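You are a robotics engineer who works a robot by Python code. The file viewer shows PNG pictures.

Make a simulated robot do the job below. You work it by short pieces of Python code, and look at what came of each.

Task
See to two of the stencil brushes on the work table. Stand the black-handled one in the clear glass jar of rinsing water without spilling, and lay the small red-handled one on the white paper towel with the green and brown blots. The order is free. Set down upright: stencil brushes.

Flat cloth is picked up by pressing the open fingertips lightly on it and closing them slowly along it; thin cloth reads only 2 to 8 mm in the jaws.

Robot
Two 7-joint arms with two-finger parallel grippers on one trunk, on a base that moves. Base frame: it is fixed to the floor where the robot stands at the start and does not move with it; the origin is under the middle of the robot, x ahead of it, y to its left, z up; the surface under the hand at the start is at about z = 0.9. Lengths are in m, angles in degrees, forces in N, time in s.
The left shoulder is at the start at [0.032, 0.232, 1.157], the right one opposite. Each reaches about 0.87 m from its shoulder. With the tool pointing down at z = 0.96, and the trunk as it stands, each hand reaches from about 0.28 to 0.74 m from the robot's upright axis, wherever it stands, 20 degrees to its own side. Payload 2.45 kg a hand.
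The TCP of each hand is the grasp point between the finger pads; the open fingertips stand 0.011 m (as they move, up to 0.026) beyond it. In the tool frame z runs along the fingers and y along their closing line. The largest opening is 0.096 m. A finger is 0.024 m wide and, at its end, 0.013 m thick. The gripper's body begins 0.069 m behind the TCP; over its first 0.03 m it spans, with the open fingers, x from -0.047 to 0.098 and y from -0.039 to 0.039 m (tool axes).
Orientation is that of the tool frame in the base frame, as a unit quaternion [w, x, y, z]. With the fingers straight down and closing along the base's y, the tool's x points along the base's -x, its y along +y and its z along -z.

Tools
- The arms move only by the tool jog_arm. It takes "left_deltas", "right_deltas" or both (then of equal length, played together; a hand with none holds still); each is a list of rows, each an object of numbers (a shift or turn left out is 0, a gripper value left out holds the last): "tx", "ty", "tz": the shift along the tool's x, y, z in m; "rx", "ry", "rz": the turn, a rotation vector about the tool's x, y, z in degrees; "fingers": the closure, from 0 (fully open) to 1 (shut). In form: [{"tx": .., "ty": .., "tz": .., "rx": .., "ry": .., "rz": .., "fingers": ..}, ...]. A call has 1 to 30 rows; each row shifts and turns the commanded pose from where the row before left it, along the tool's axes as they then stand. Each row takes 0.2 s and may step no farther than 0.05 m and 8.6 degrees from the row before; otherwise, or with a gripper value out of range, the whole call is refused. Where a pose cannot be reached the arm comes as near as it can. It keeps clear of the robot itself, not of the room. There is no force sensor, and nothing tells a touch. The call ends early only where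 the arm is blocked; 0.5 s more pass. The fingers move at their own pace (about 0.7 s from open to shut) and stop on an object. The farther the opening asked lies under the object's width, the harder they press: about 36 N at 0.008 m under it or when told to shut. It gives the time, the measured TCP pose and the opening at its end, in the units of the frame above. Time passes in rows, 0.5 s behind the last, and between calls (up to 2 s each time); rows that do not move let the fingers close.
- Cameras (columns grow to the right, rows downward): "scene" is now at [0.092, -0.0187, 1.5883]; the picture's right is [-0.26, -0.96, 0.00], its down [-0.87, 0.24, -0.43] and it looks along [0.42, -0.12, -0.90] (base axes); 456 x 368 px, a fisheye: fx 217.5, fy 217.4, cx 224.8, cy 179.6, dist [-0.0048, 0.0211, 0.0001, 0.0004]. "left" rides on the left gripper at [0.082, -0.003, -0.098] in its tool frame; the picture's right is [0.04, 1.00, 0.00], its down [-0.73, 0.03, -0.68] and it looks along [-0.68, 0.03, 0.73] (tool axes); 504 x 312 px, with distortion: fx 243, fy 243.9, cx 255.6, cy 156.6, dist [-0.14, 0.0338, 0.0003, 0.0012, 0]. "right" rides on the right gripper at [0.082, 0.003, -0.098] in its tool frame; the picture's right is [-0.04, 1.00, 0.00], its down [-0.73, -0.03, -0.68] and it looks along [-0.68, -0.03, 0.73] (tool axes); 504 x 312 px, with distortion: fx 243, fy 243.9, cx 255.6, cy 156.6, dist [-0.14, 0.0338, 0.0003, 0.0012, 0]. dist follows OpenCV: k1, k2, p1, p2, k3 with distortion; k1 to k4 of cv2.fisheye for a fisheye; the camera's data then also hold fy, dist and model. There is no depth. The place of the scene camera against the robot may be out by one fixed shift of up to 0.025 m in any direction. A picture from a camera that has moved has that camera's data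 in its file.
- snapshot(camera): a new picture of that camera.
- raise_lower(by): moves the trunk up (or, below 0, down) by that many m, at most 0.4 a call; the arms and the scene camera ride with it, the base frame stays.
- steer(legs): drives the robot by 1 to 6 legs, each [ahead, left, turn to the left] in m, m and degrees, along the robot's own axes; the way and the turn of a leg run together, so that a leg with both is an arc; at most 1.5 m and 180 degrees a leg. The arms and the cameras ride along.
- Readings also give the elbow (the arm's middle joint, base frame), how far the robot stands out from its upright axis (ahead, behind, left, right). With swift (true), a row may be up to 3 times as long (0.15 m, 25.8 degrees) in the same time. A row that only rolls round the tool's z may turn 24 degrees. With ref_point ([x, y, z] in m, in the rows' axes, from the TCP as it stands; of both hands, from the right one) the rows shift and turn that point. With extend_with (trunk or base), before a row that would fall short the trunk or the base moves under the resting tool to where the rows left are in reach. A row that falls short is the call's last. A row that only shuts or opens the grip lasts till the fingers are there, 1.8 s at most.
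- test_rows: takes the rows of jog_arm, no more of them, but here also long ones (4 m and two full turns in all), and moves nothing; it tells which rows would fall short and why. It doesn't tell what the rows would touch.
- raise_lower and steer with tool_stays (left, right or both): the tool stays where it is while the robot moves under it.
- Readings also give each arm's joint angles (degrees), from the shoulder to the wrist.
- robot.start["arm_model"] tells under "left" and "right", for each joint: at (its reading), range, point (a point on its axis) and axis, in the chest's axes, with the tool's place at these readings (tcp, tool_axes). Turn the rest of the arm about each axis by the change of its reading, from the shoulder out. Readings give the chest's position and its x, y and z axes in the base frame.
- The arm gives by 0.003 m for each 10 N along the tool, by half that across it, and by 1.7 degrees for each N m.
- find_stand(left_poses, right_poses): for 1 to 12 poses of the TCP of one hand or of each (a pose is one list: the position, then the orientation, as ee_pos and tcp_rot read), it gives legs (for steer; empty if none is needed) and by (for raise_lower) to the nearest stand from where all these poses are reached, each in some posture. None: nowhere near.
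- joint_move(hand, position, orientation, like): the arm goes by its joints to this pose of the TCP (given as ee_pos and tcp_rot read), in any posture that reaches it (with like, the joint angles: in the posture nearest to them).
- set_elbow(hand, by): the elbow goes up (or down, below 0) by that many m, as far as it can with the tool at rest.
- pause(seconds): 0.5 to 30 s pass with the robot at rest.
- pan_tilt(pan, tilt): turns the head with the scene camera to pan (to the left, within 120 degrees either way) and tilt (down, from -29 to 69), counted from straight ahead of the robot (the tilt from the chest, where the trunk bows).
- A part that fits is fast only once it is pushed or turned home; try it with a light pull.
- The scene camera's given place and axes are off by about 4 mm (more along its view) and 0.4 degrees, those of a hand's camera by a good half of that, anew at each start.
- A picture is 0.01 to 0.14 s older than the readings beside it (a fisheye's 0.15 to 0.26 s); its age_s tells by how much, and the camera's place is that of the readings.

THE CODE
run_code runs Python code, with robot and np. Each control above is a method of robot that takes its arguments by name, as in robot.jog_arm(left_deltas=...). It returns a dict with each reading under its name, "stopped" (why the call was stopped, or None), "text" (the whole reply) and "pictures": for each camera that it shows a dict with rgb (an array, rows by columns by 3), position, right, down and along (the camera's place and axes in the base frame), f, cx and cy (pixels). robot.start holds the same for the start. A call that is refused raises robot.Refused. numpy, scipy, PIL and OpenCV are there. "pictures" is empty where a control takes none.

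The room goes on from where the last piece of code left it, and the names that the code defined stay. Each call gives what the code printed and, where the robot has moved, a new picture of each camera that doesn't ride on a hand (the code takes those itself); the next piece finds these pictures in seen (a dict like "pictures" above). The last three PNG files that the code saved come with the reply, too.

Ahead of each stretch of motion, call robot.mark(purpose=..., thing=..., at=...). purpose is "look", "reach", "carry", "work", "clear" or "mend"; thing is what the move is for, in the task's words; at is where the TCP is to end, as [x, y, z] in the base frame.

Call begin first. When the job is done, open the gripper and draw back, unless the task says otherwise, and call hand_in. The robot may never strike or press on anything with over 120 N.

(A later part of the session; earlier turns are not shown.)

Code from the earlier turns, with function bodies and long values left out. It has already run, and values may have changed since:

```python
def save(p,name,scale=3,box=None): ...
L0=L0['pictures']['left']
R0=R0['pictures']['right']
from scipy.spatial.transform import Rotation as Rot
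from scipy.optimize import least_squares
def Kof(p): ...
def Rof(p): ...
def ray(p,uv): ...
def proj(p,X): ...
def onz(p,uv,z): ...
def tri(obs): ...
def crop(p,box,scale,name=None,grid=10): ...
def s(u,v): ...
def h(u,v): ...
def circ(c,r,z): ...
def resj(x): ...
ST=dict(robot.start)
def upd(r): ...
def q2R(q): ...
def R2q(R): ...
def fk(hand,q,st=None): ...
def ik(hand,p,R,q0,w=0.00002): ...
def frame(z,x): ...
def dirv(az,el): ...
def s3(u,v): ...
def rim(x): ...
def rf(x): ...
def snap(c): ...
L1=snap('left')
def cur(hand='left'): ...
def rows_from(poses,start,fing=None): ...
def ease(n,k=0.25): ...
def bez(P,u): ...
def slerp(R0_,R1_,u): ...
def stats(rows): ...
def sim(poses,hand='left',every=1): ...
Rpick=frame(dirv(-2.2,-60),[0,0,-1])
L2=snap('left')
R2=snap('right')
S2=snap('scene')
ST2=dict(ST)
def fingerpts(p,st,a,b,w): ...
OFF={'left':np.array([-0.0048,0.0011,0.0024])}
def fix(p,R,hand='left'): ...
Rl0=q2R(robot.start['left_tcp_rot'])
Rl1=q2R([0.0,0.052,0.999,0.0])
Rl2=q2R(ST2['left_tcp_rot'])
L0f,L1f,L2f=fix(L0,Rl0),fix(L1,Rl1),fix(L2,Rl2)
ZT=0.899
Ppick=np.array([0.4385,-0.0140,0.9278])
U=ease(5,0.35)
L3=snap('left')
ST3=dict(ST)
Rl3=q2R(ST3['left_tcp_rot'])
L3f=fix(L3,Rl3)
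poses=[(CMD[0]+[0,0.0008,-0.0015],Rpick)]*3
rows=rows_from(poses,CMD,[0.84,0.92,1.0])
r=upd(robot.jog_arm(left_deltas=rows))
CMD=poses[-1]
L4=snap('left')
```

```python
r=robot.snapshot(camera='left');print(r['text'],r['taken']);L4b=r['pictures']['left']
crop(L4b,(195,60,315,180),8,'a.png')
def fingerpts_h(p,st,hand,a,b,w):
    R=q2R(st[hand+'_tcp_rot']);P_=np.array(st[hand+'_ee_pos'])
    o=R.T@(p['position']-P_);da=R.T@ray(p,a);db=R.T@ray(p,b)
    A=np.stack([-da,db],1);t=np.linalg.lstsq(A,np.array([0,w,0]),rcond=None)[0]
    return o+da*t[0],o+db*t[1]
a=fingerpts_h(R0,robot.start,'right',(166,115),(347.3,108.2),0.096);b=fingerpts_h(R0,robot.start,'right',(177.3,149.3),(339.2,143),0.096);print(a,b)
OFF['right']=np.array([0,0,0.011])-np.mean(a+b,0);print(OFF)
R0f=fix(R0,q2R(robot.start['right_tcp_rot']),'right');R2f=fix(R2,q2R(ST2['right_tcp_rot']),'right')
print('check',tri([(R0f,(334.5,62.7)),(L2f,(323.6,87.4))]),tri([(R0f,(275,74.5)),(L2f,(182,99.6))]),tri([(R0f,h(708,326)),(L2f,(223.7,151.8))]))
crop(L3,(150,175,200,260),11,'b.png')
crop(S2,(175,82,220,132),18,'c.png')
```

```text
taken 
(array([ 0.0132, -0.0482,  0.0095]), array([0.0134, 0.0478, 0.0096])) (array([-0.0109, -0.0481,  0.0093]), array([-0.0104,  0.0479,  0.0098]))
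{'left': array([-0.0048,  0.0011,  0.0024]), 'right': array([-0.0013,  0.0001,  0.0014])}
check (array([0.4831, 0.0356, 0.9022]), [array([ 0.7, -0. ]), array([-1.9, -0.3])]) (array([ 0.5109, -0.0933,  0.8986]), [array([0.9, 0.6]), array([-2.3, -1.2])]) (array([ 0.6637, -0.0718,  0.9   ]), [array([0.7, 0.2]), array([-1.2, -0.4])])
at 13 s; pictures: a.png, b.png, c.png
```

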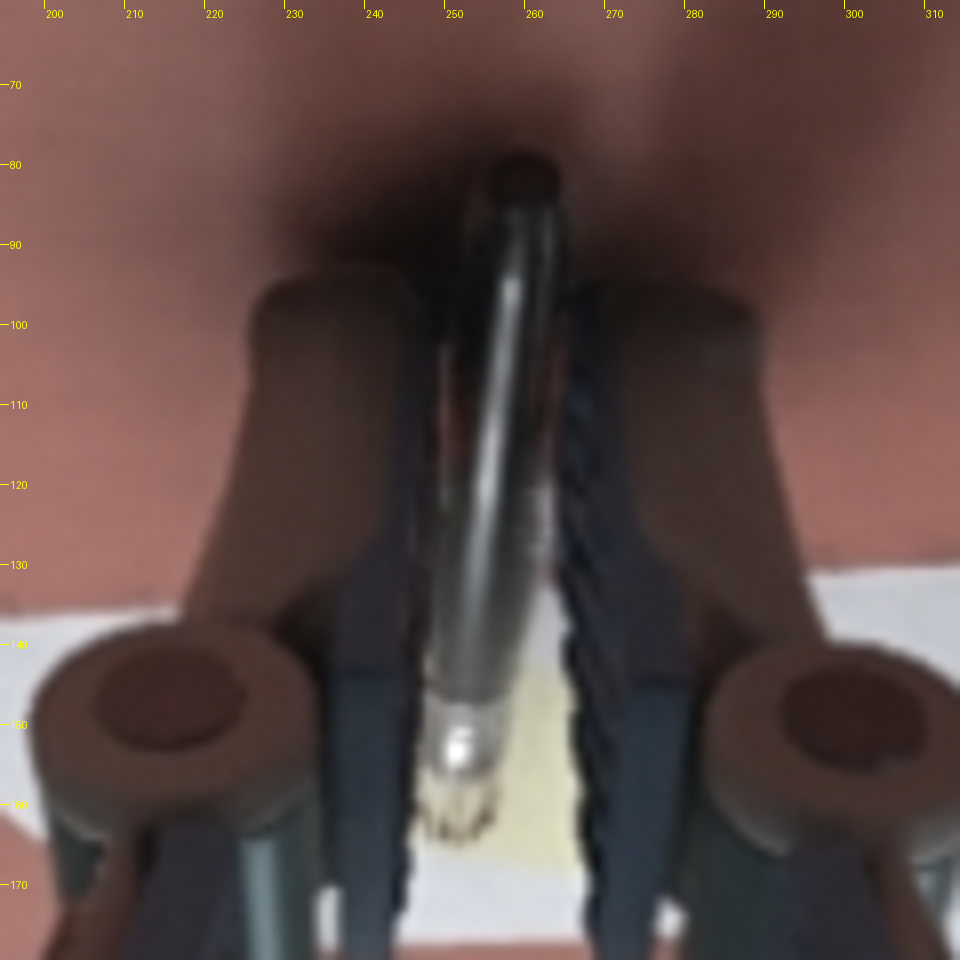

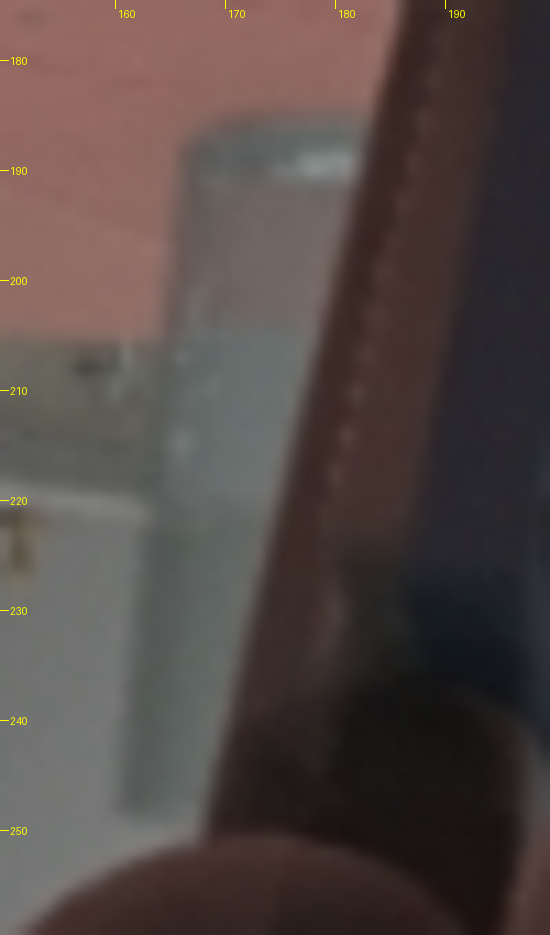

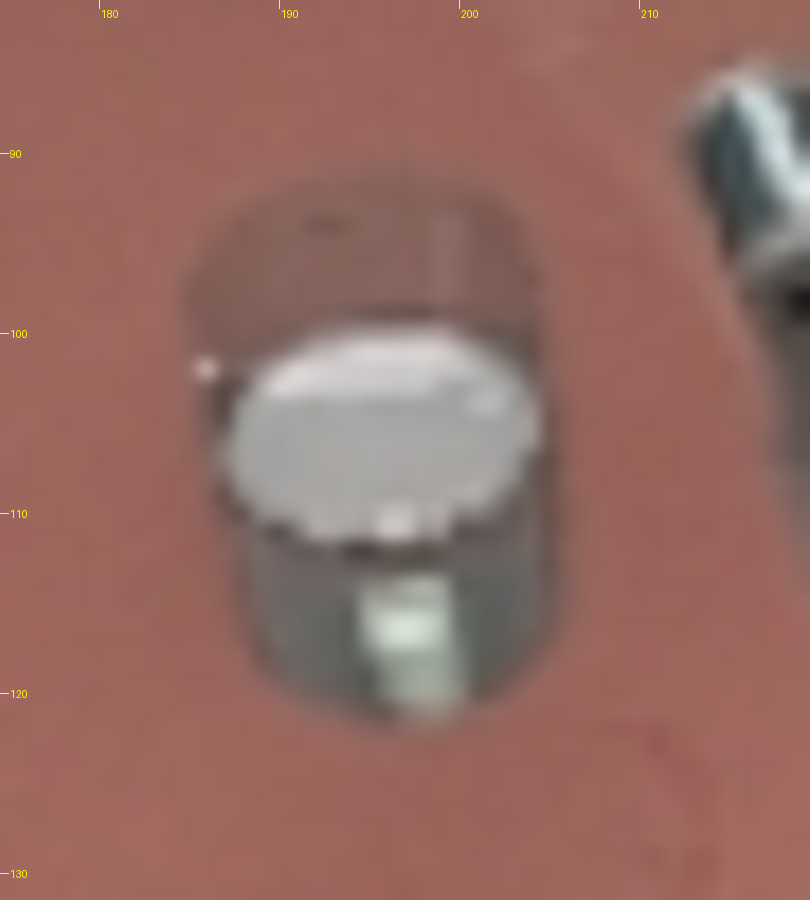

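```python
def edge_u(p,c,r,z0,z1,v,side):
    b=proj(p,circ(c,r,z0));t=proj(p,circ(c,r,z1));f=np.argmax if side>0 else np.argmin
    pts=np.array([ (lambda k:k[f(k[:,0])])(proj(p,circ(c,r,z))) for z in np.linspace(z0,z1,5)])
    return np.polyval(np.polyfit(pts[:,1],pts[:,0],2),v)
def resj(x):
    cx,cy,r,zt=x;c=(cx,cy)
    b=proj(R0f,circ(c,r,ZT)); t=proj(R0f,circ(c,r,zt))
    o=[b[:,1].min()-149.3,b[:,0].min()-242.6,b[:,0].max()-269.3,t[:,1].max()-197,t[:,0].min()-241.2,t[:,0].max()-271.5]
    b=proj(R2f,circ(c,r,ZT)); t=proj(R2f,circ(c,r,zt))
    o+=[b[:,1].min()-140.3,b[:,0].min()-269.5,t[:,0].max()-303.3,t[:,1].max()-190]
    b=proj(L3f,circ(c,r,ZT)); t=proj(L3f,circ(c,r,zt))
    o+=[b[:,1].min()-185.2,edge_u(L3f,c,r,ZT,zt,190,-1)-165.8,edge_u(L3f,c,r,ZT,zt,248,-1)-160,t[np.argmin(t[:,0]),1]-248.5]
    t=proj(L2f,circ(c,r,zt))
    o+=[edge_u(L2f,c,r,ZT,zt,180,1)-212.7,edge_u(L2f,c,r,ZT,zt,225,1)-209.6,t[np.argmax(t[:,0]),1]-225.3]
    return o
r=least_squares(resj,[0.77,-0.148,0.04,1.0],diff_step=1e-3);J=r.x;print(J,np.round(r.fun,1))
# brush in the tool frame
P4,R4=cur();L4f=fix(L4,R4)
tailw=onz(L4f,(259.8,82.5),0.904);tipw=onz(L4f,(251.5,160),0.9045);print(tailw,tipw)
tailw=np.array([0.4225,-0.0133,0.904]);tipw=np.array([0.550,-0.0198,0.9045])
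TAIL=R4.T@(tailw-P4);TIP=R4.T@(tipw-P4);print(TAIL,TIP,proj(L4f,[tailw,tipw]))
def brushR(az,lean):
    # tool orientation with the brush pointing down, its tail leaning by lean toward azimuth az
    b=(TIP-TAIL)/np.linalg.norm(TIP-TAIL)
    Bt=frame(b,[0,0,1])
    Bw=frame(-dirv(az,90-lean),dirv(az,0))
    return Bw@Bt.T
AZ=-35
Rj=brushR(AZ,7);print(Rj)
tip_end=np.r_[J[:2],ZT+0.009]+0.010*dirv(AZ,0)
Pj=tip_end-Rj@TIP;print('Pj',Pj,'tail',Pj+Rj@TAIL,'lower corner',Pj+Rj@[-0.012,0,0.026])
tip_hi=np.r_[J[:2],J[3]+0.025];Phi=tip_hi-Rj@TIP;print(Phi)
```

```text
[ 0.7682 -0.145   0.0391  1.0078] [ 0.3  1.1  1.1  0.8  1.   0.7  0.7  1.   0.2  0.5 -1.4 -0.8 -0.9 -0.3
 -0.8 -0.7 -0.3]
[ 0.4237 -0.0131  0.904 ] [ 0.5519 -0.0196  0.9045]
[0.0262 0.0003 0.0139] [-0.0847 -0.0015  0.0771] [[259.4303  81.0415]
 [251.2672 159.4221]]
[[ 0.4988 -0.5653  0.657 ]
 [-0.3288 -0.8248 -0.46  ]
 [ 0.8019  0.0135 -0.5972]]
Pj [ 0.7672 -0.1444  1.022 ] tail [ 0.7892 -0.1597  1.0347] lower corner [ 0.7783 -0.1524  0.9968]
[ 0.759  -0.1386  1.1468]
at 13 s; pictures: none, as the robot has not moved
```

```python
print(np.degrees(Rot.from_matrix(Rpick.T@Rj).as_rotvec()))
p0=CMD[0]
N=24
U=ease(N,0.2)
uu=np.clip((np.arange(1,N+1)-2)/(N-2),0,1)
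Ur=np.r_[0,0,ease(N-2,0.15)]
poses=[(bez([p0,p0+[0,0,0.15],[0.60,-0.075,1.16],Phi],u),slerp(Rpick,Rj,w)) for u,w in zip(U,Ur)]
rows=rows_from(poses,CMD);print(stats(rows))
for p,R in poses[::2]+[poses[-1]]: print(p.round(3),'tip',(p+R@TIP).round(3),'cam',(p+R@[0.11,0,-0.1]).round(3))
sim(poses,every=3)
print(robot.test_rows(left_deltas=rows)['text'])
```

```text
[  30.7584   30.2711 -150.5067]
(np.float64(0.024681838400285178), np.float64(7.977250707121429))
[ 0.439 -0.013  0.932] tip [ 0.55  -0.019  0.907] cam [ 0.293 -0.008  0.963]
[ 0.441 -0.014  0.956] tip [ 0.552 -0.017  0.93 ] cam [ 0.296 -0.012  0.989]
[ 0.45  -0.018  0.993] tip [ 0.56  -0.007  0.962] cam [ 0.308 -0.033  1.033]
[ 0.468 -0.024  1.028] tip [0.571 0.001 0.987] cam [ 0.333 -0.06   1.081]
[ 0.492 -0.034  1.059] tip [0.586 0.004 1.007] cam [ 0.37  -0.084  1.128]
[ 0.522 -0.045  1.086] tip [ 0.604 -0.     1.021] cam [ 0.417 -0.106  1.172]
[ 0.557 -0.059  1.108] tip [ 0.626 -0.011  1.03 ] cam [ 0.47  -0.122  1.211]
[ 0.597 -0.074  1.126] tip [ 0.65  -0.029  1.035] cam [ 0.529 -0.133  1.244]
[ 0.639 -0.091  1.138] tip [ 0.678 -0.053  1.038] cam [ 0.59  -0.139  1.27 ]
[ 0.684 -0.109  1.146] tip [ 0.71  -0.083  1.037] cam [ 0.651 -0.141  1.287]
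[ 0.727 -0.126  1.148] tip [ 0.743 -0.116  1.035] cam [ 0.708 -0.137  1.295]
[ 0.753 -0.136  1.147] tip [ 0.763 -0.14   1.033] cam [ 0.741 -0.13   1.295]
[ 0.759 -0.139  1.147] tip [ 0.768 -0.145  1.033] cam [ 0.748 -0.129  1.295]
0 [ 0.439 -0.013  0.932] [ 108.   18. -112.  129. -118.   81.  -60.] 0.0 elb [0.43 0.27 1.23] wr [ 0.34 -0.01  1.11]
3 [ 0.444 -0.015  0.974] [ 111.   21. -107.  129. -111.   81.  -59.] 0.0 elb [0.42 0.29 1.25] wr [ 0.35 -0.01  1.15]
6 [ 0.468 -0.024  1.028] [ 112.   27.  -98.  124. -103.   79.  -49.] 0.0 elb [0.41 0.32 1.26] wr [0.38 0.   1.21]
9 [ 0.506 -0.039  1.073] [111.  29. -92. 116. -99.  75. -37.] 0.0 elb [0.41 0.33 1.25] wr [0.42 0.01 1.25]
12 [ 0.557 -0.059  1.108] [109.  28. -88. 106. -98.  71. -24.] 0.0 elb [0.41 0.33 1.25] wr [0.47 0.01 1.28]
15 [ 0.617 -0.083  1.133] [ 107.   24.  -86.   94. -100.   66.   -9.] 0.0 elb [0.42 0.3  1.24] wr [0.52 0.01 1.29]
18 [ 0.684 -0.109  1.146] [ 104.   18.  -84.   80. -104.   60.    7.] 0.0 elb [0.43 0.27 1.22] wr [ 0.57 -0.01  1.29]
21 [ 0.742 -0.132  1.148] [ 102.   11.  -83.   65. -110.   55.   25.] 0.0 elb [0.44 0.22 1.21] wr [ 0.61 -0.03  1.28]
23 [ 0.759 -0.139  1.147] [ 101.    8.  -82.   60. -112.   53.   31.] 0.0 elb [0.44 0.21 1.21] wr [ 0.62 -0.04  1.27]
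every row is in reach
at 13 s; pictures: scene
```

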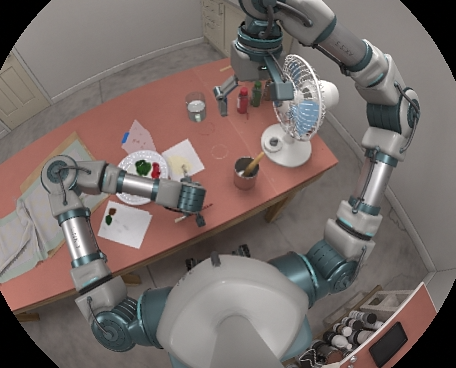

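```python
robot.mark(purpose='carry',thing='black-handled stencil brush',at=[float(x) for x in Pj])
r=upd(robot.jog_arm(left_deltas=rows));print(r['text'])
CMD=poses[-1]
L5=snap('left');R5=snap('right');S5=snap('scene');ST5=dict(ST)
save(L5,'l.png',2.5);save(R5,'r.png',2.5);crop(S5,(140,30,250,140),8,'a.png')
```

```text
t: 18.1
left_ee_pos: [0.7586, -0.1397, 1.1479]
left_tcp_rot: [0.136, 0.856, -0.262, 0.425]
left_gripper_width: 0.0001
left_joint angles: [101.0, 8.1, -81.5, 61.1, -112.7, 54.1, 31.4]
left_elbow: [0.4363, 0.2105, 1.2056]
right_ee_pos: [0.3828, -0.1726, 1.3179]
right_tcp_rot: [0.0, 0.053, 0.999, 0.001]
right_gripper_width: 0.096
right_joint angles: [137.8, 32.3, -83.5, 92.6, -47.6, 115.2, -107.6]
right_elbow: [0.2459, -0.4162, 1.3751]
left joints allow a turn about the tool's z of: [200.0, -170.0]
trunk travel left (down, up): [-0.325, 0.242]
robot x, y, heading: [0.0381, -0.0019, -5.9]
stands out: [0.759, 0.293, 0.324, 0.462]
chest position: [0.0565, -0.0042, 1.1563]
chest axes: [[0.9927, -0.1039, -0.0612], [0.1042, 0.9946, 0.001], [0.0608, -0.0074, 0.9981]]
head pan, tilt: [-15.3, 64.2]
at 18 s; pictures: scene, l.png, r.png, a.png
```

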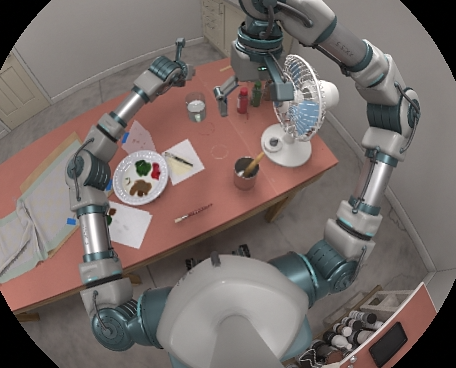

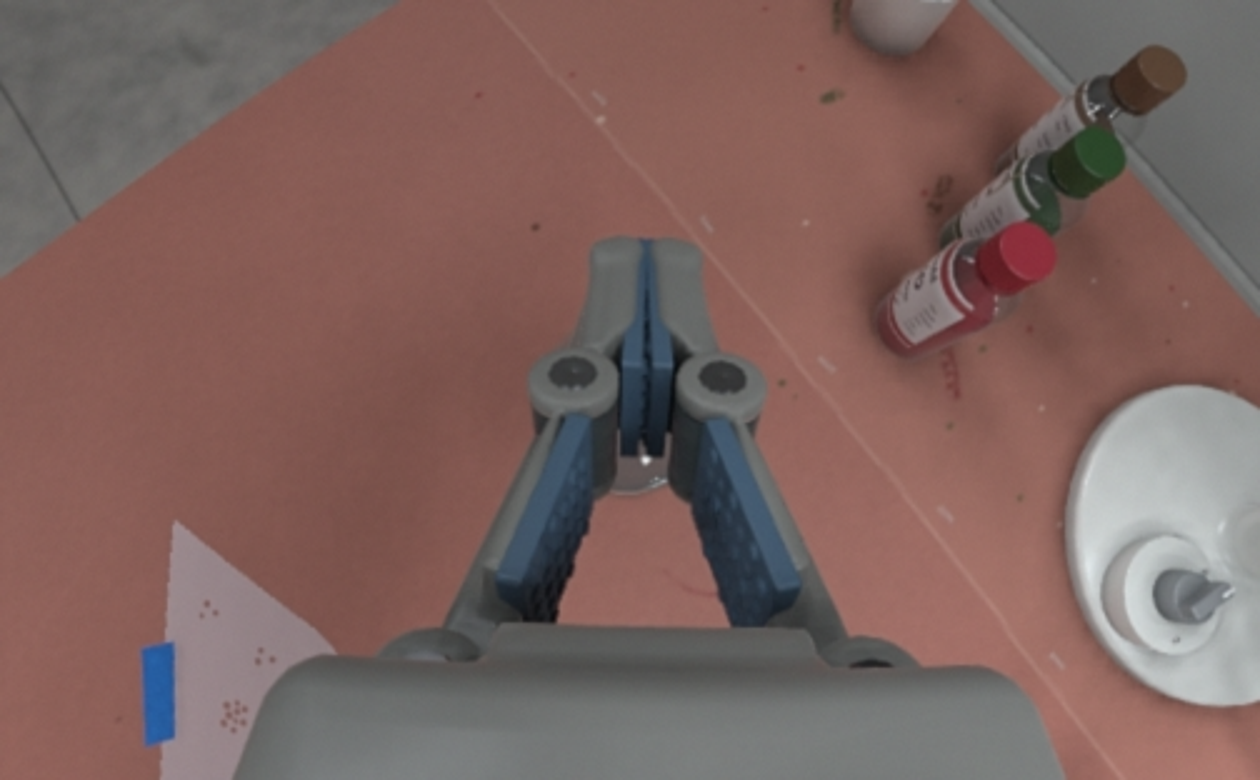

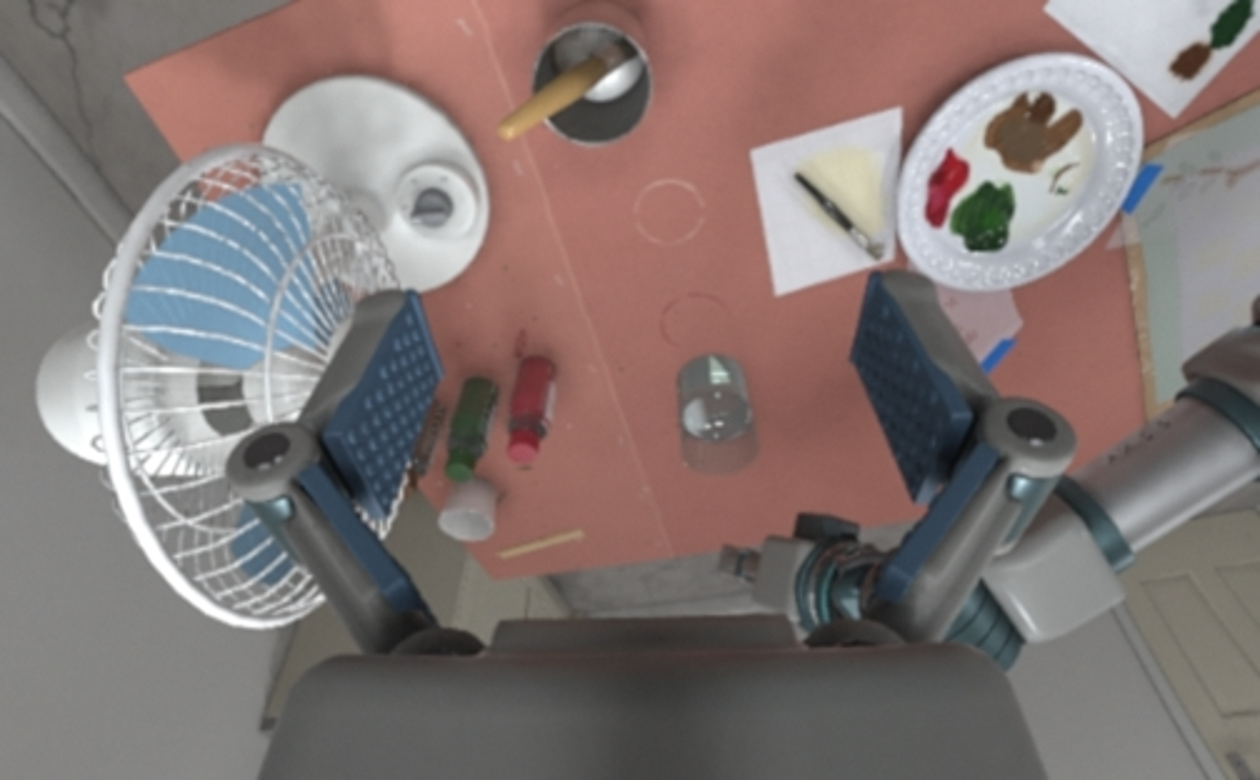

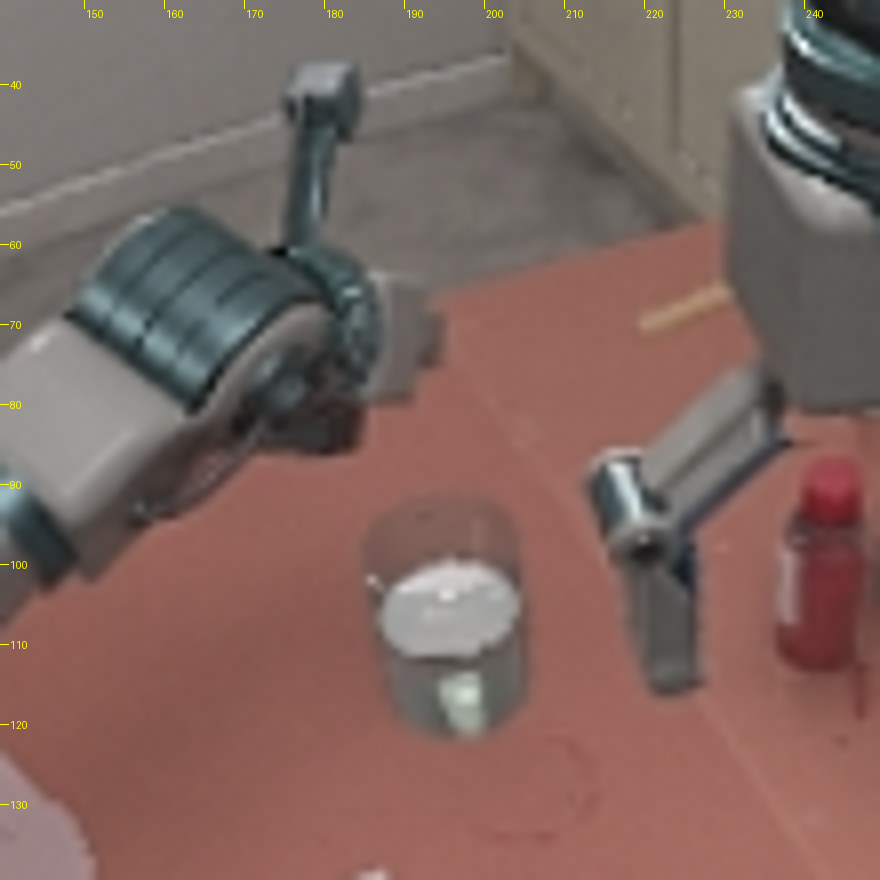

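```python
R5f=fix(R5,q2R(ST5['right_tcp_rot']),'right')
crop(R5,(295,35,375,125),11,'a.png')
crop(S5,(150,130,215,190),14,'b.png')
t=onz(R5f,h(796,174),0.905);b=onz(R5f,h(880,255),0.905);print(t,b,np.linalg.norm(b-t),np.degrees(np.arctan2(*(b-t)[[1,0]])))
print(onz(R5f,h(901,108),0.9),onz(R5f,h(751,151),0.9),onz(R5f,h(777,296),0.9))
```

```text
[ 0.532  -0.0553  0.905 ] [0.624  0.0282 0.905 ] 0.12421213827747793 42.19773557969997
[0.485  0.0346 0.9   ] [ 0.5084 -0.0934  0.9   ] [ 0.6624 -0.0716  0.9   ]
at 18 s; pictures: a.png, b.png
```

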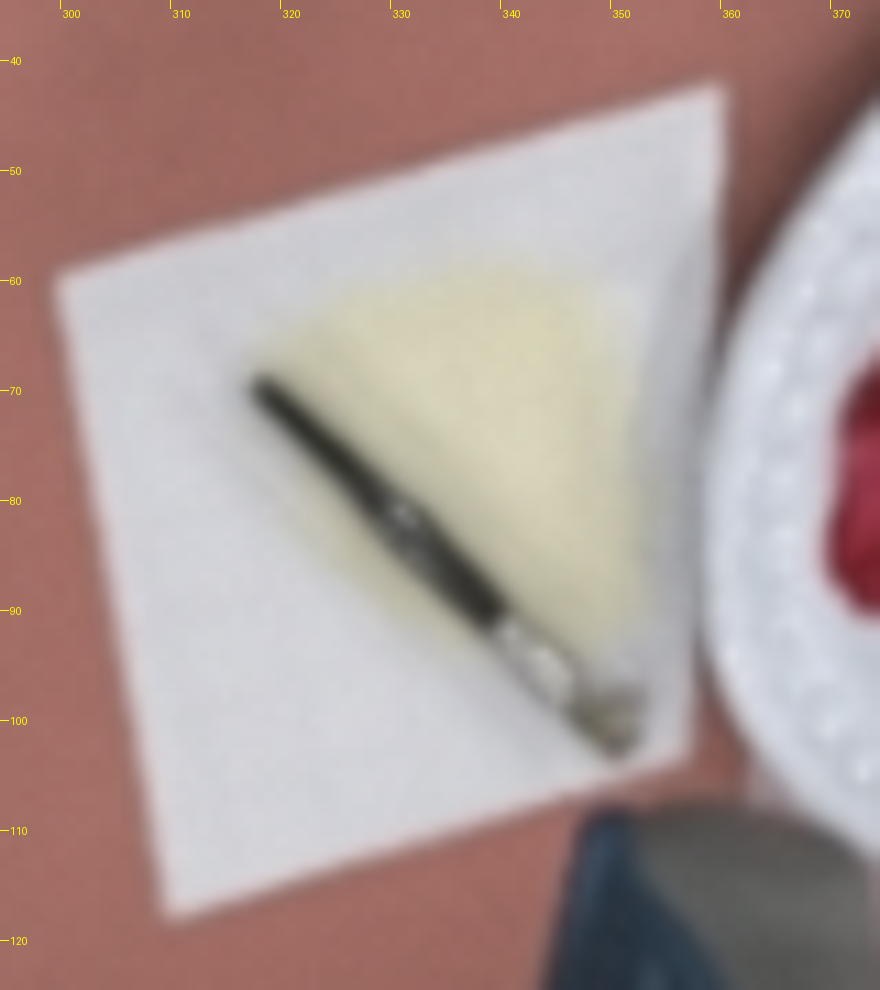

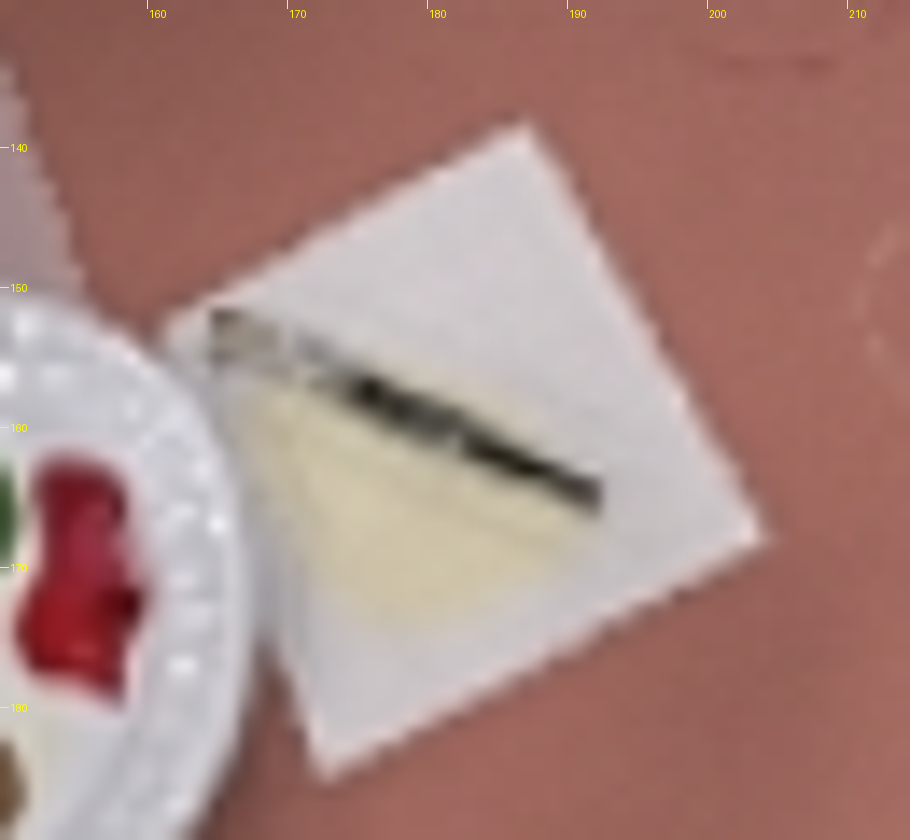

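```python
bd=dirv(42.2,0)
Rg=frame([0,0,-1],-bd)
Pg=np.array([0.532,-0.054,0.9265])+0.023*bd
pre=Pg+[0,0,0.035]
print(np.degrees(Rot.from_matrix(CMD[1].T@Rg).as_rotvec()))
N=19
U=ease(N,0.2);Ur=np.r_[ease(N-1,0.12),1]
poses=[(bez([CMD[0],[0.66,-0.09,1.14],pre+[0,0,0.11],pre],u),slerp(CMD[1],Rg,w)) for u,w in zip(U,Ur)]
rows=rows_from(poses,CMD,[max(0.68,1-0.04*(i+1)) for i in range(N)]);print(stats(rows))
for p,R in poses[::3]+[poses[-1]]: print(p.round(3),'cam',(p+R@[0.11,0,-0.1]).round(3))
sim(poses,every=4)
t=robot.test_rows(left_deltas=rows)['text'];print(t)
if t.startswith('every row') and stats(rows)[1]<8.6:
    robot.mark(purpose='mend',thing='black-handled stencil brush',at=[float(x) for x in Pg])
    r=upd(robot.jog_arm(left_deltas=rows));print(r['text'])
    CMD=poses[-1]
    L6=snap('left');R6=snap('right');ST6=dict(ST)
    save(L6,'l.png',2.5);crop(L6,(190,40,330,200),6,'a.png')
```

```text
[-47.2101 -38.3408  95.2844]
(np.float64(0.020994528880107534), np.float64(6.870928712315415))
[ 0.754 -0.136  1.146] cam [ 0.744 -0.13   1.295]
[ 0.71  -0.115  1.139] cam [ 0.7   -0.133  1.286]
[ 0.657 -0.089  1.118] cam [ 0.639 -0.131  1.26 ]
[ 0.61  -0.067  1.087] cam [ 0.577 -0.128  1.219]
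[ 0.573 -0.05   1.045] cam [ 0.522 -0.122  1.164]
[ 0.552 -0.04   0.993] cam [ 0.48  -0.115  1.099]
[ 0.549 -0.039  0.962] cam [ 0.468 -0.112  1.062]
[ 0.549 -0.039  0.962] cam [ 0.468 -0.112  1.062]
0 [ 0.754 -0.136  1.146] [ 101.    9.  -81.   61. -111.   54.   28.] 0.0 elb [0.44 0.21 1.2 ] wr [ 0.62 -0.04  1.27]
4 [ 0.692 -0.106  1.133] [101.  17. -79.  72. -97.  63.   1.] 0.0 elb [0.44 0.26 1.21] wr [ 0.6  -0.    1.29]
8 [ 0.624 -0.074  1.099] [100.  22. -79.  82. -88.  74. -21.] 0.0 elb [0.43 0.29 1.2 ] wr [0.58 0.02 1.28]
12 [ 0.573 -0.05   1.045] [ 99.  22. -83.  87. -85.  84. -41.] 0.0 elb [0.43 0.29 1.19] wr [0.56 0.   1.24]
16 [ 0.55  -0.039  0.978] [ 97.  18. -90.  87. -87.  90. -61.] 0.0 elb [0.44 0.26 1.18] wr [ 0.55 -0.03  1.18]
18 [ 0.549 -0.039  0.962] [ 96.  17. -91.  86. -88.  90. -63.] 0.0 elb [0.44 0.26 1.17] wr [ 0.55 -0.04  1.17]
every row is in reach
t: 22.3
left_ee_pos: [0.5498, -0.04, 0.9618]
left_tcp_rot: [0.001, -0.359, 0.933, 0.002]
left_gripper_width: 0.0305
left_joint angles: [95.6, 16.7, -91.2, 86.8, -87.9, 89.8, -61.9]
left_elbow: [0.4407, 0.2598, 1.1725]
right_ee_pos: [0.3829, -0.1725, 1.3179]
right_tcp_rot: [0.0, 0.053, 0.999, 0.001]
right_gripper_width: 0.096
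right_joint angles: [137.5, 32.5, -83.6, 92.9, -47.7, 114.9, -107.6]
right_elbow: [0.2453, -0.4172, 1.3772]
left joints allow a turn about the tool's z of: [110.0, -230.0]
trunk travel left (down, up): [-0.325, 0.242]
robot x, y, heading: [0.038, -0.0019, -5.9]
stands out: [0.559, 0.293, 0.364, 0.463]
chest position: [0.0567, -0.0047, 1.1582]
chest axes: [[0.9928, -0.1039, -0.0595], [0.1042, 0.9946, 0.0009], [0.059, -0.0071, 0.9982]]
head pan, tilt: [-15.3, 64.2]
at 22 s; pictures: scene, l.png, a.png
```

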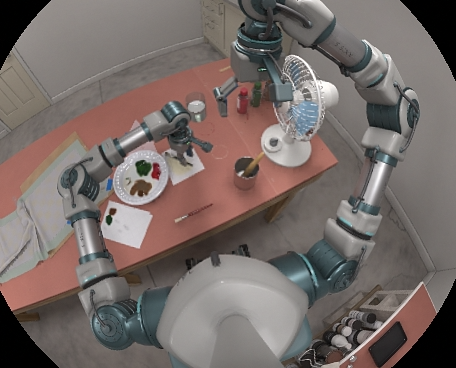

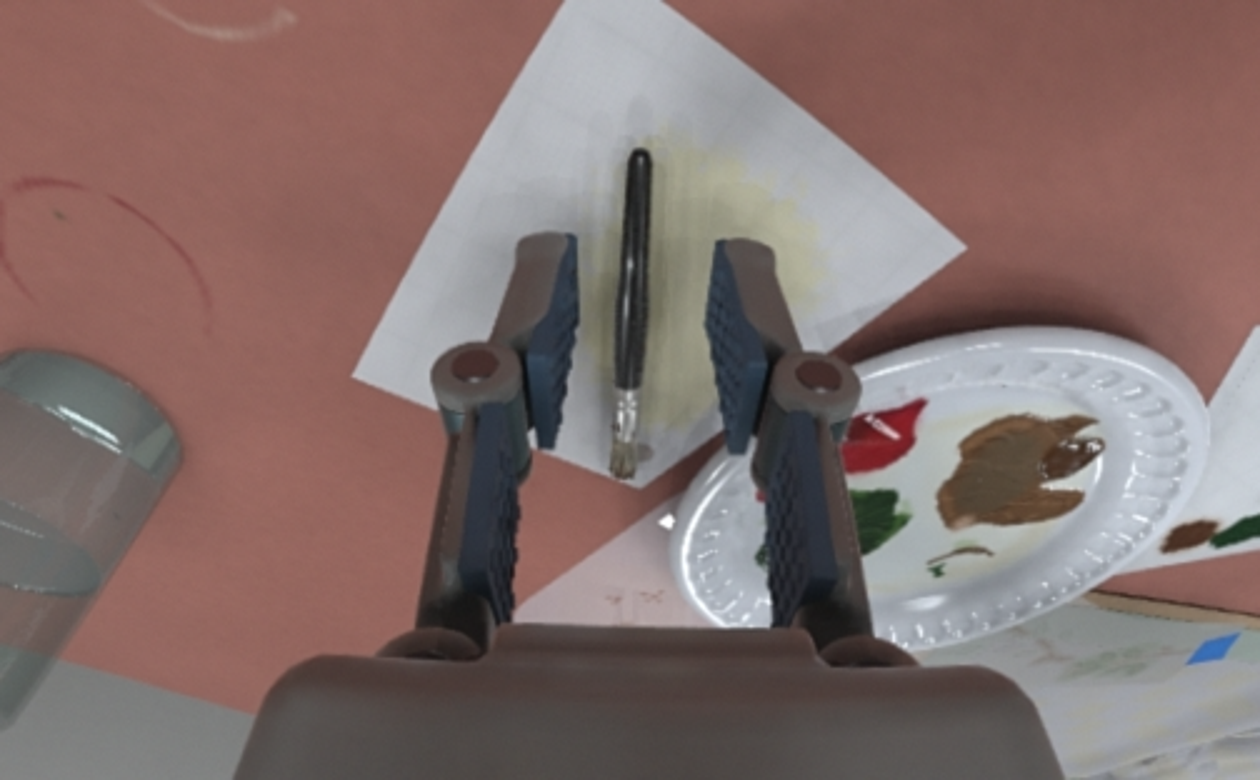

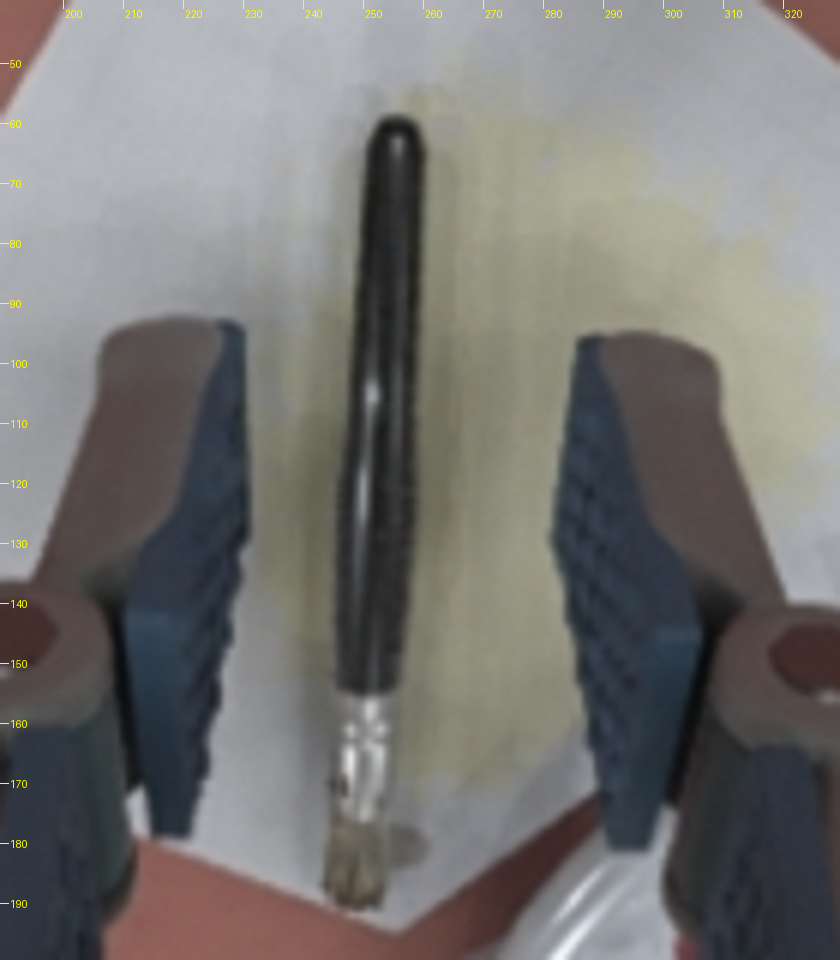

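```python
def corner(p,uv,d1,d2,n=22):
    # sub-pixel corner of a white sheet on red from its two edges (d1,d2: far points along them)
    from scipy.ndimage import map_coordinates
    g=np.asarray(p['rgb']).astype(float)[:,:,1];uv=np.array(uv,float);lines=[]
    for d in(d1,d2):
        d=np.array(d,float)-uv;L=min(n,np.linalg.norm(d));d/=np.linalg.norm(d);nn=np.array([-d[1],d[0]]);pts=[]
        for t in np.linspace(6,L,12):
            k=np.linspace(-2.5,2.5,51);q=uv+t*d+np.outer(k,nn)
            v=map_coordinates(g,[q[:,1],q[:,0]],order=1);gr=np.gradient(v)**2
            pts.append(uv+t*d+nn*(gr@k)/gr.sum())
        pts=np.array(pts);m=pts.mean(0);v=np.linalg.svd(pts-m)[2][0];lines.append((m,v))
    t=np.linalg.solve(np.stack([lines[0][1],-lines[1][1]],1),lines[1][0]-lines[0][0])
    return lines[0][0]+t[0]*lines[0][1]
A6=corner(L6,h(967,248),h(664,0),h(850,340));C6=corner(L6,h(352,376),h(565,0),h(430,408));print(A6,C6,h(967,248),h(352,376))
Rl6=q2R(ST6['left_tcp_rot'])
views={0:(L0,Rl0),1:(L1,Rl1),2:(L2,Rl2),3:(L3,Rl3),6:(L6,Rl6)}
obs={'A':{0:(182.6,87),1:(204.6,65.3),2:(323.6,87.4),3:h(821,320),6:A6},
'B':{0:(124.5,97.3),1:(143.8,82.8),2:(182,99.6),3:h(418,343)},
'C':{1:(174.7,142.6),2:(223.7,151.8),6:C6},
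'tail':{0:(150,58),1:(168.3,35.3),2:(266,34.5),3:(259.8,80.5)}}
names=list(obs)
def cam(i,x,dp=np.zeros(3)):
    p,R=views[i];q=dict(p);dR=R@Rot.from_rotvec(np.radians(x[3:6])).as_matrix()@R.T
    q['position']=p['position']+R@x[:3]+dp
    for k in('right','down','along'):q[k]=dR@p[k]
    return q
def ba(x,full=False):
    o=[];X=x[6:6+3*len(names)].reshape(-1,3);D=x[6+3*len(names):].reshape(-1,3)
    cs={i:cam(i,x,D[j]) for j,i in enumerate(views)}
    for n,Xn in zip(names,X):
        for i,uv in obs[n].items(): o+=list((proj(cs[i],Xn)[0]-uv)/0.4)
    P0=np.array(robot.start['left_ee_pos'])+D[0]
    for pt,uv in[([.012,-.048,.011],(164.2,106.5)),([.012,.048,.011],(350.5,112.7)),([-.012,-.048,.011],(172.6,143)),([-.012,.048,.011],(338.6,148))]:
        o+=list((proj(cs[0],P0+Rl0@pt)[0]-uv)/2.5)
    o+=list(x[:3]/0.003)+list(x[3:6]/0.25)+list(D.ravel()/0.0005)
    return np.array(o)
x0=np.r_[np.zeros(6),np.array([[.485,.038,.899],[.508,-.09,.899],[.666,-.07,.899],[.423,-.013,.904]]).ravel(),np.zeros(15)]
r=least_squares(ba,x0,x_scale=np.r_[[.001]*3,[.1]*3,[.001]*27]);XB=r.x
print(XB[:6]);print(XB[6:18].reshape(-1,3));print(XB[18:].reshape(-1,3));print(np.round(r.fun,1))
L6c=cam(6,XB,XB[-3:])
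print('fingers',fingerpts(L6c,ST6,(230.2,93),(285.7,95.6),0.0305),fingerpts(L6c,ST6,(231.2,128.5),(281.4,130),0.0305))
for z in(0.904,0.905):
    t=onz(L6c,(255.5,58.7),z);f=onz(L6c,(250.3,155),z);b=onz(L6c,(248,188.5),z);print(z,t,f,b,np.linalg.norm(b-t),np.degrees(np.arctan2(*(b-t)[[1,0]])))
```

```text
[386.7877  98.7101] [139.9553 150.3536] (386.3, 98.7) (140.3, 149.9)
[-0.0034  0.0008  0.0001  0.1727 -0.0111  0.0061]
[[ 0.4862  0.0372  0.8999]
 [ 0.5094 -0.0924  0.9006]
 [ 0.667  -0.0723  0.8998]
 [ 0.4235 -0.0145  0.9044]]
[[ 0.0001  0.0005 -0.0002]
 [-0.0001 -0.0006  0.0001]
 [ 0.0001 -0.0005 -0.0002]
 [-0.0004  0.0003 -0.0002]
 [ 0.0003  0.0004  0.0005]]
[-0.   0.7 -1.7  0.4 -0.7 -0.   0.9 -0.7  0.2  0.5  0.7 -0.1  0.1  0.1
  0.2 -0.  -0.5  0.1 -0.3 -0.6  0.1 -0.3 -0.2  0.4  0.8 -0.7 -0.   0.1
 -0.1 -0.  -0.1  0.2  1.2 -0.  -0.3 -0.   1.1 -0.3 -0.1 -0.3 -1.1  0.3
  0.   0.7 -0.   0.   0.1  0.9 -0.3 -0.1 -1.3  0.2  0.2 -1.  -0.5 -0.8
  0.6 -0.3  0.6  0.7  1. ]
fingers (array([ 0.0149, -0.0148,  0.0225]), array([0.0147, 0.0157, 0.0224])) (array([-0.0084, -0.0148,  0.0217]), array([-0.0083,  0.0157,  0.0217]))
0.904 [ 0.5349 -0.0552  0.904 ] [0.5981 0.0005 0.904 ] [0.6325 0.0299 0.904 ] 0.1294688609254286 41.064781522057224
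0.905 [ 0.5346 -0.0554  0.905 ] [ 0.5975 -0.0002  0.905 ] [0.6316 0.0291 0.905 ] 0.12863363415912396 41.064781522057224
at 22 s; pictures: none, as the robot has not moved
```

```python
bd=dirv(41.1,0);Rg=frame([0,0,-1],-bd)
Pg=np.array([0.5347,-0.0553,0.9255])+0.025*bd
st=cur();print(Pg,st[0]-CMD[0])
U=ease(5,0.35)
poses=[(bez([st[0],Pg+[0,0,0.018],Pg],u),slerp(st[1],Rg,u)) for u in U]
rows=rows_from(poses,st,[0.68+0.12*u for u in U]);print(stats(rows))
robot.mark(purpose='mend',thing='black-handled stencil brush',at=[float(x) for x in Pg])
r=upd(robot.jog_arm(left_deltas=rows));print(r['text'])
CMD=poses[-1]
L7=snap('left');ST7=dict(ST)
save(L7,'l.png',2.5);crop(L7,(190,50,330,220),6,'a.png')
```

```text
[ 0.5535 -0.0389  0.9255] [ 0.0008 -0.0014  0.0003]
(np.float64(0.009540015214529114), np.float64(0.26452145301867325))
t: 24.0
left_ee_pos: [0.5525, -0.0385, 0.9278]
left_tcp_rot: [-0.001, -0.35, 0.937, -0.001]
left_gripper_width: 0.0173
left_joint angles: [92.5, 16.8, -92.8, 86.1, -90.5, 86.8, -63.7]
left_elbow: [0.4375, 0.259, 1.1536]
right_ee_pos: [0.3826, -0.1724, 1.3179]
right_tcp_rot: [0.0, 0.053, 0.999, 0.001]
right_gripper_width: 0.096
right_joint angles: [137.5, 32.5, -83.6, 92.9, -47.7, 114.9, -107.6]
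right_elbow: [0.2459, -0.4172, 1.3749]
left joints allow a turn about the tool's z of: [100.0, -230.0]
trunk travel left (down, up): [-0.325, 0.242]
robot x, y, heading: [0.0381, -0.0019, -5.9]
stands out: [0.562, 0.293, 0.366, 0.463]
chest position: [0.0563, -0.0046, 1.1583]
chest axes: [[0.9928, -0.1039, -0.059], [0.1041, 0.9946, 0.0008], [0.0586, -0.0069, 0.9983]]
head pan, tilt: [-15.3, 64.2]
at 24 s; pictures: scene, l.png, a.png
```

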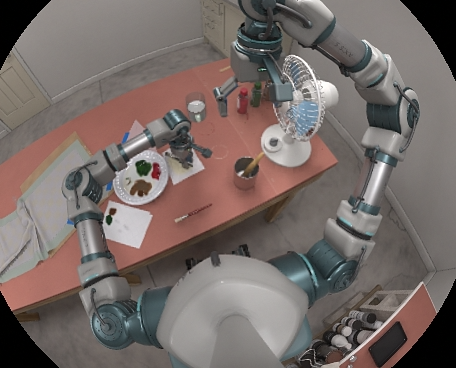

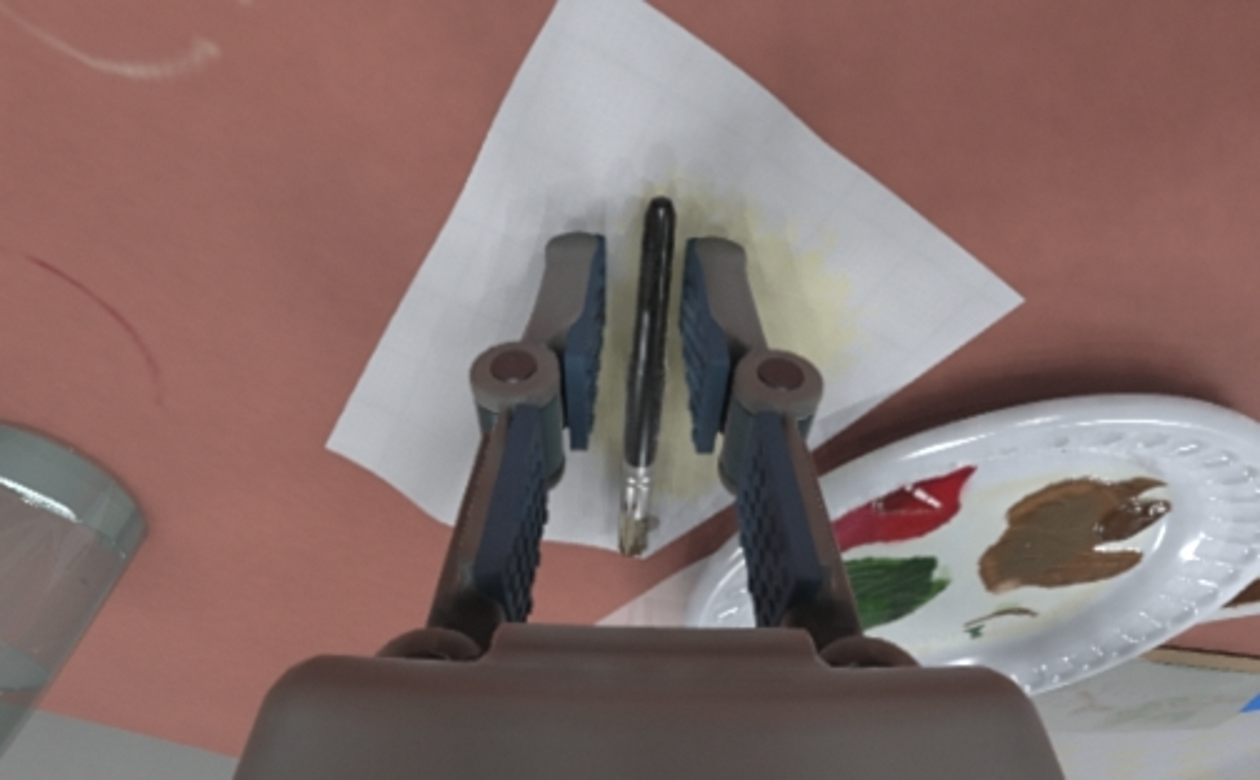

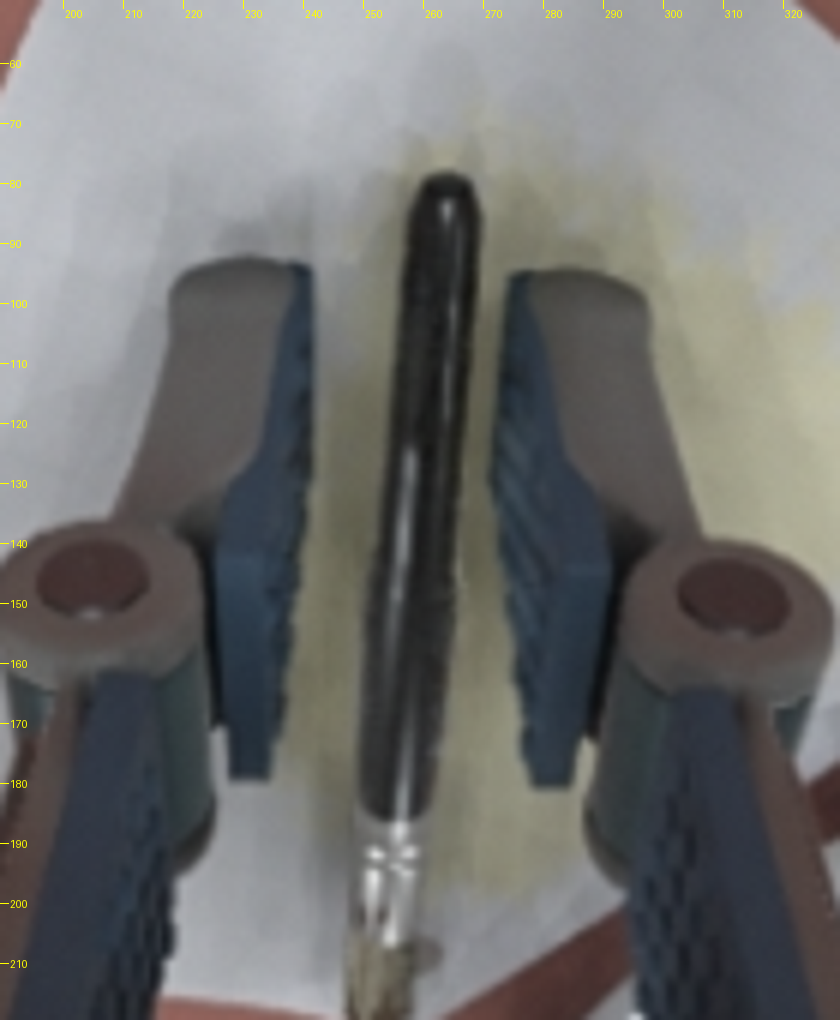

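```python
p1=CMD[0]+[0,0,0.0025];p2=p1+Rg@[0,0.0018,0]
poses=[(p1,Rg),(p2,Rg),(p2,Rg),(p2,Rg),(p2,Rg)]
rows=rows_from(poses,CMD,[None,None,0.87,0.95,None])
r=upd(robot.jog_arm(left_deltas=rows));print(r['text'])
CMD=poses[-1]
L8=snap('left');ST8=dict(ST)
save(L8,'l.png',2.5);crop(L8,(190,50,330,230),5.5,'a.png')
```

```text
t: 25.8
left_ee_pos: [0.5521, -0.0368, 0.9301]
left_tcp_rot: [-0.005, -0.35, 0.937, -0.002]
left_gripper_width: 0.01
left_joint angles: [92.5, 17.3, -92.5, 86.6, -90.2, 86.9, -63.7]
left_elbow: [0.4405, 0.2633, 1.1544]
right_ee_pos: [0.383, -0.1724, 1.3179]
right_tcp_rot: [0.0, 0.053, 0.999, 0.001]
right_gripper_width: 0.096
right_joint angles: [137.5, 32.5, -83.6, 92.9, -47.7, 114.9, -107.6]
right_elbow: [0.2447, -0.4151, 1.3754]
left joints allow a turn about the tool's z of: [100.0, -230.0]
trunk travel left (down, up): [-0.325, 0.242]
robot x, y, heading: [0.038, -0.0019, -5.9]
stands out: [0.562, 0.293, 0.369, 0.463]
chest position: [0.0567, -0.0046, 1.1582]
chest axes: [[0.9928, -0.1039, -0.0595], [0.1042, 0.9946, 0.0008], [0.0591, -0.007, 0.9982]]
head pan, tilt: [-15.3, 64.2]
at 26 s; pictures: scene, l.png, a.png
```

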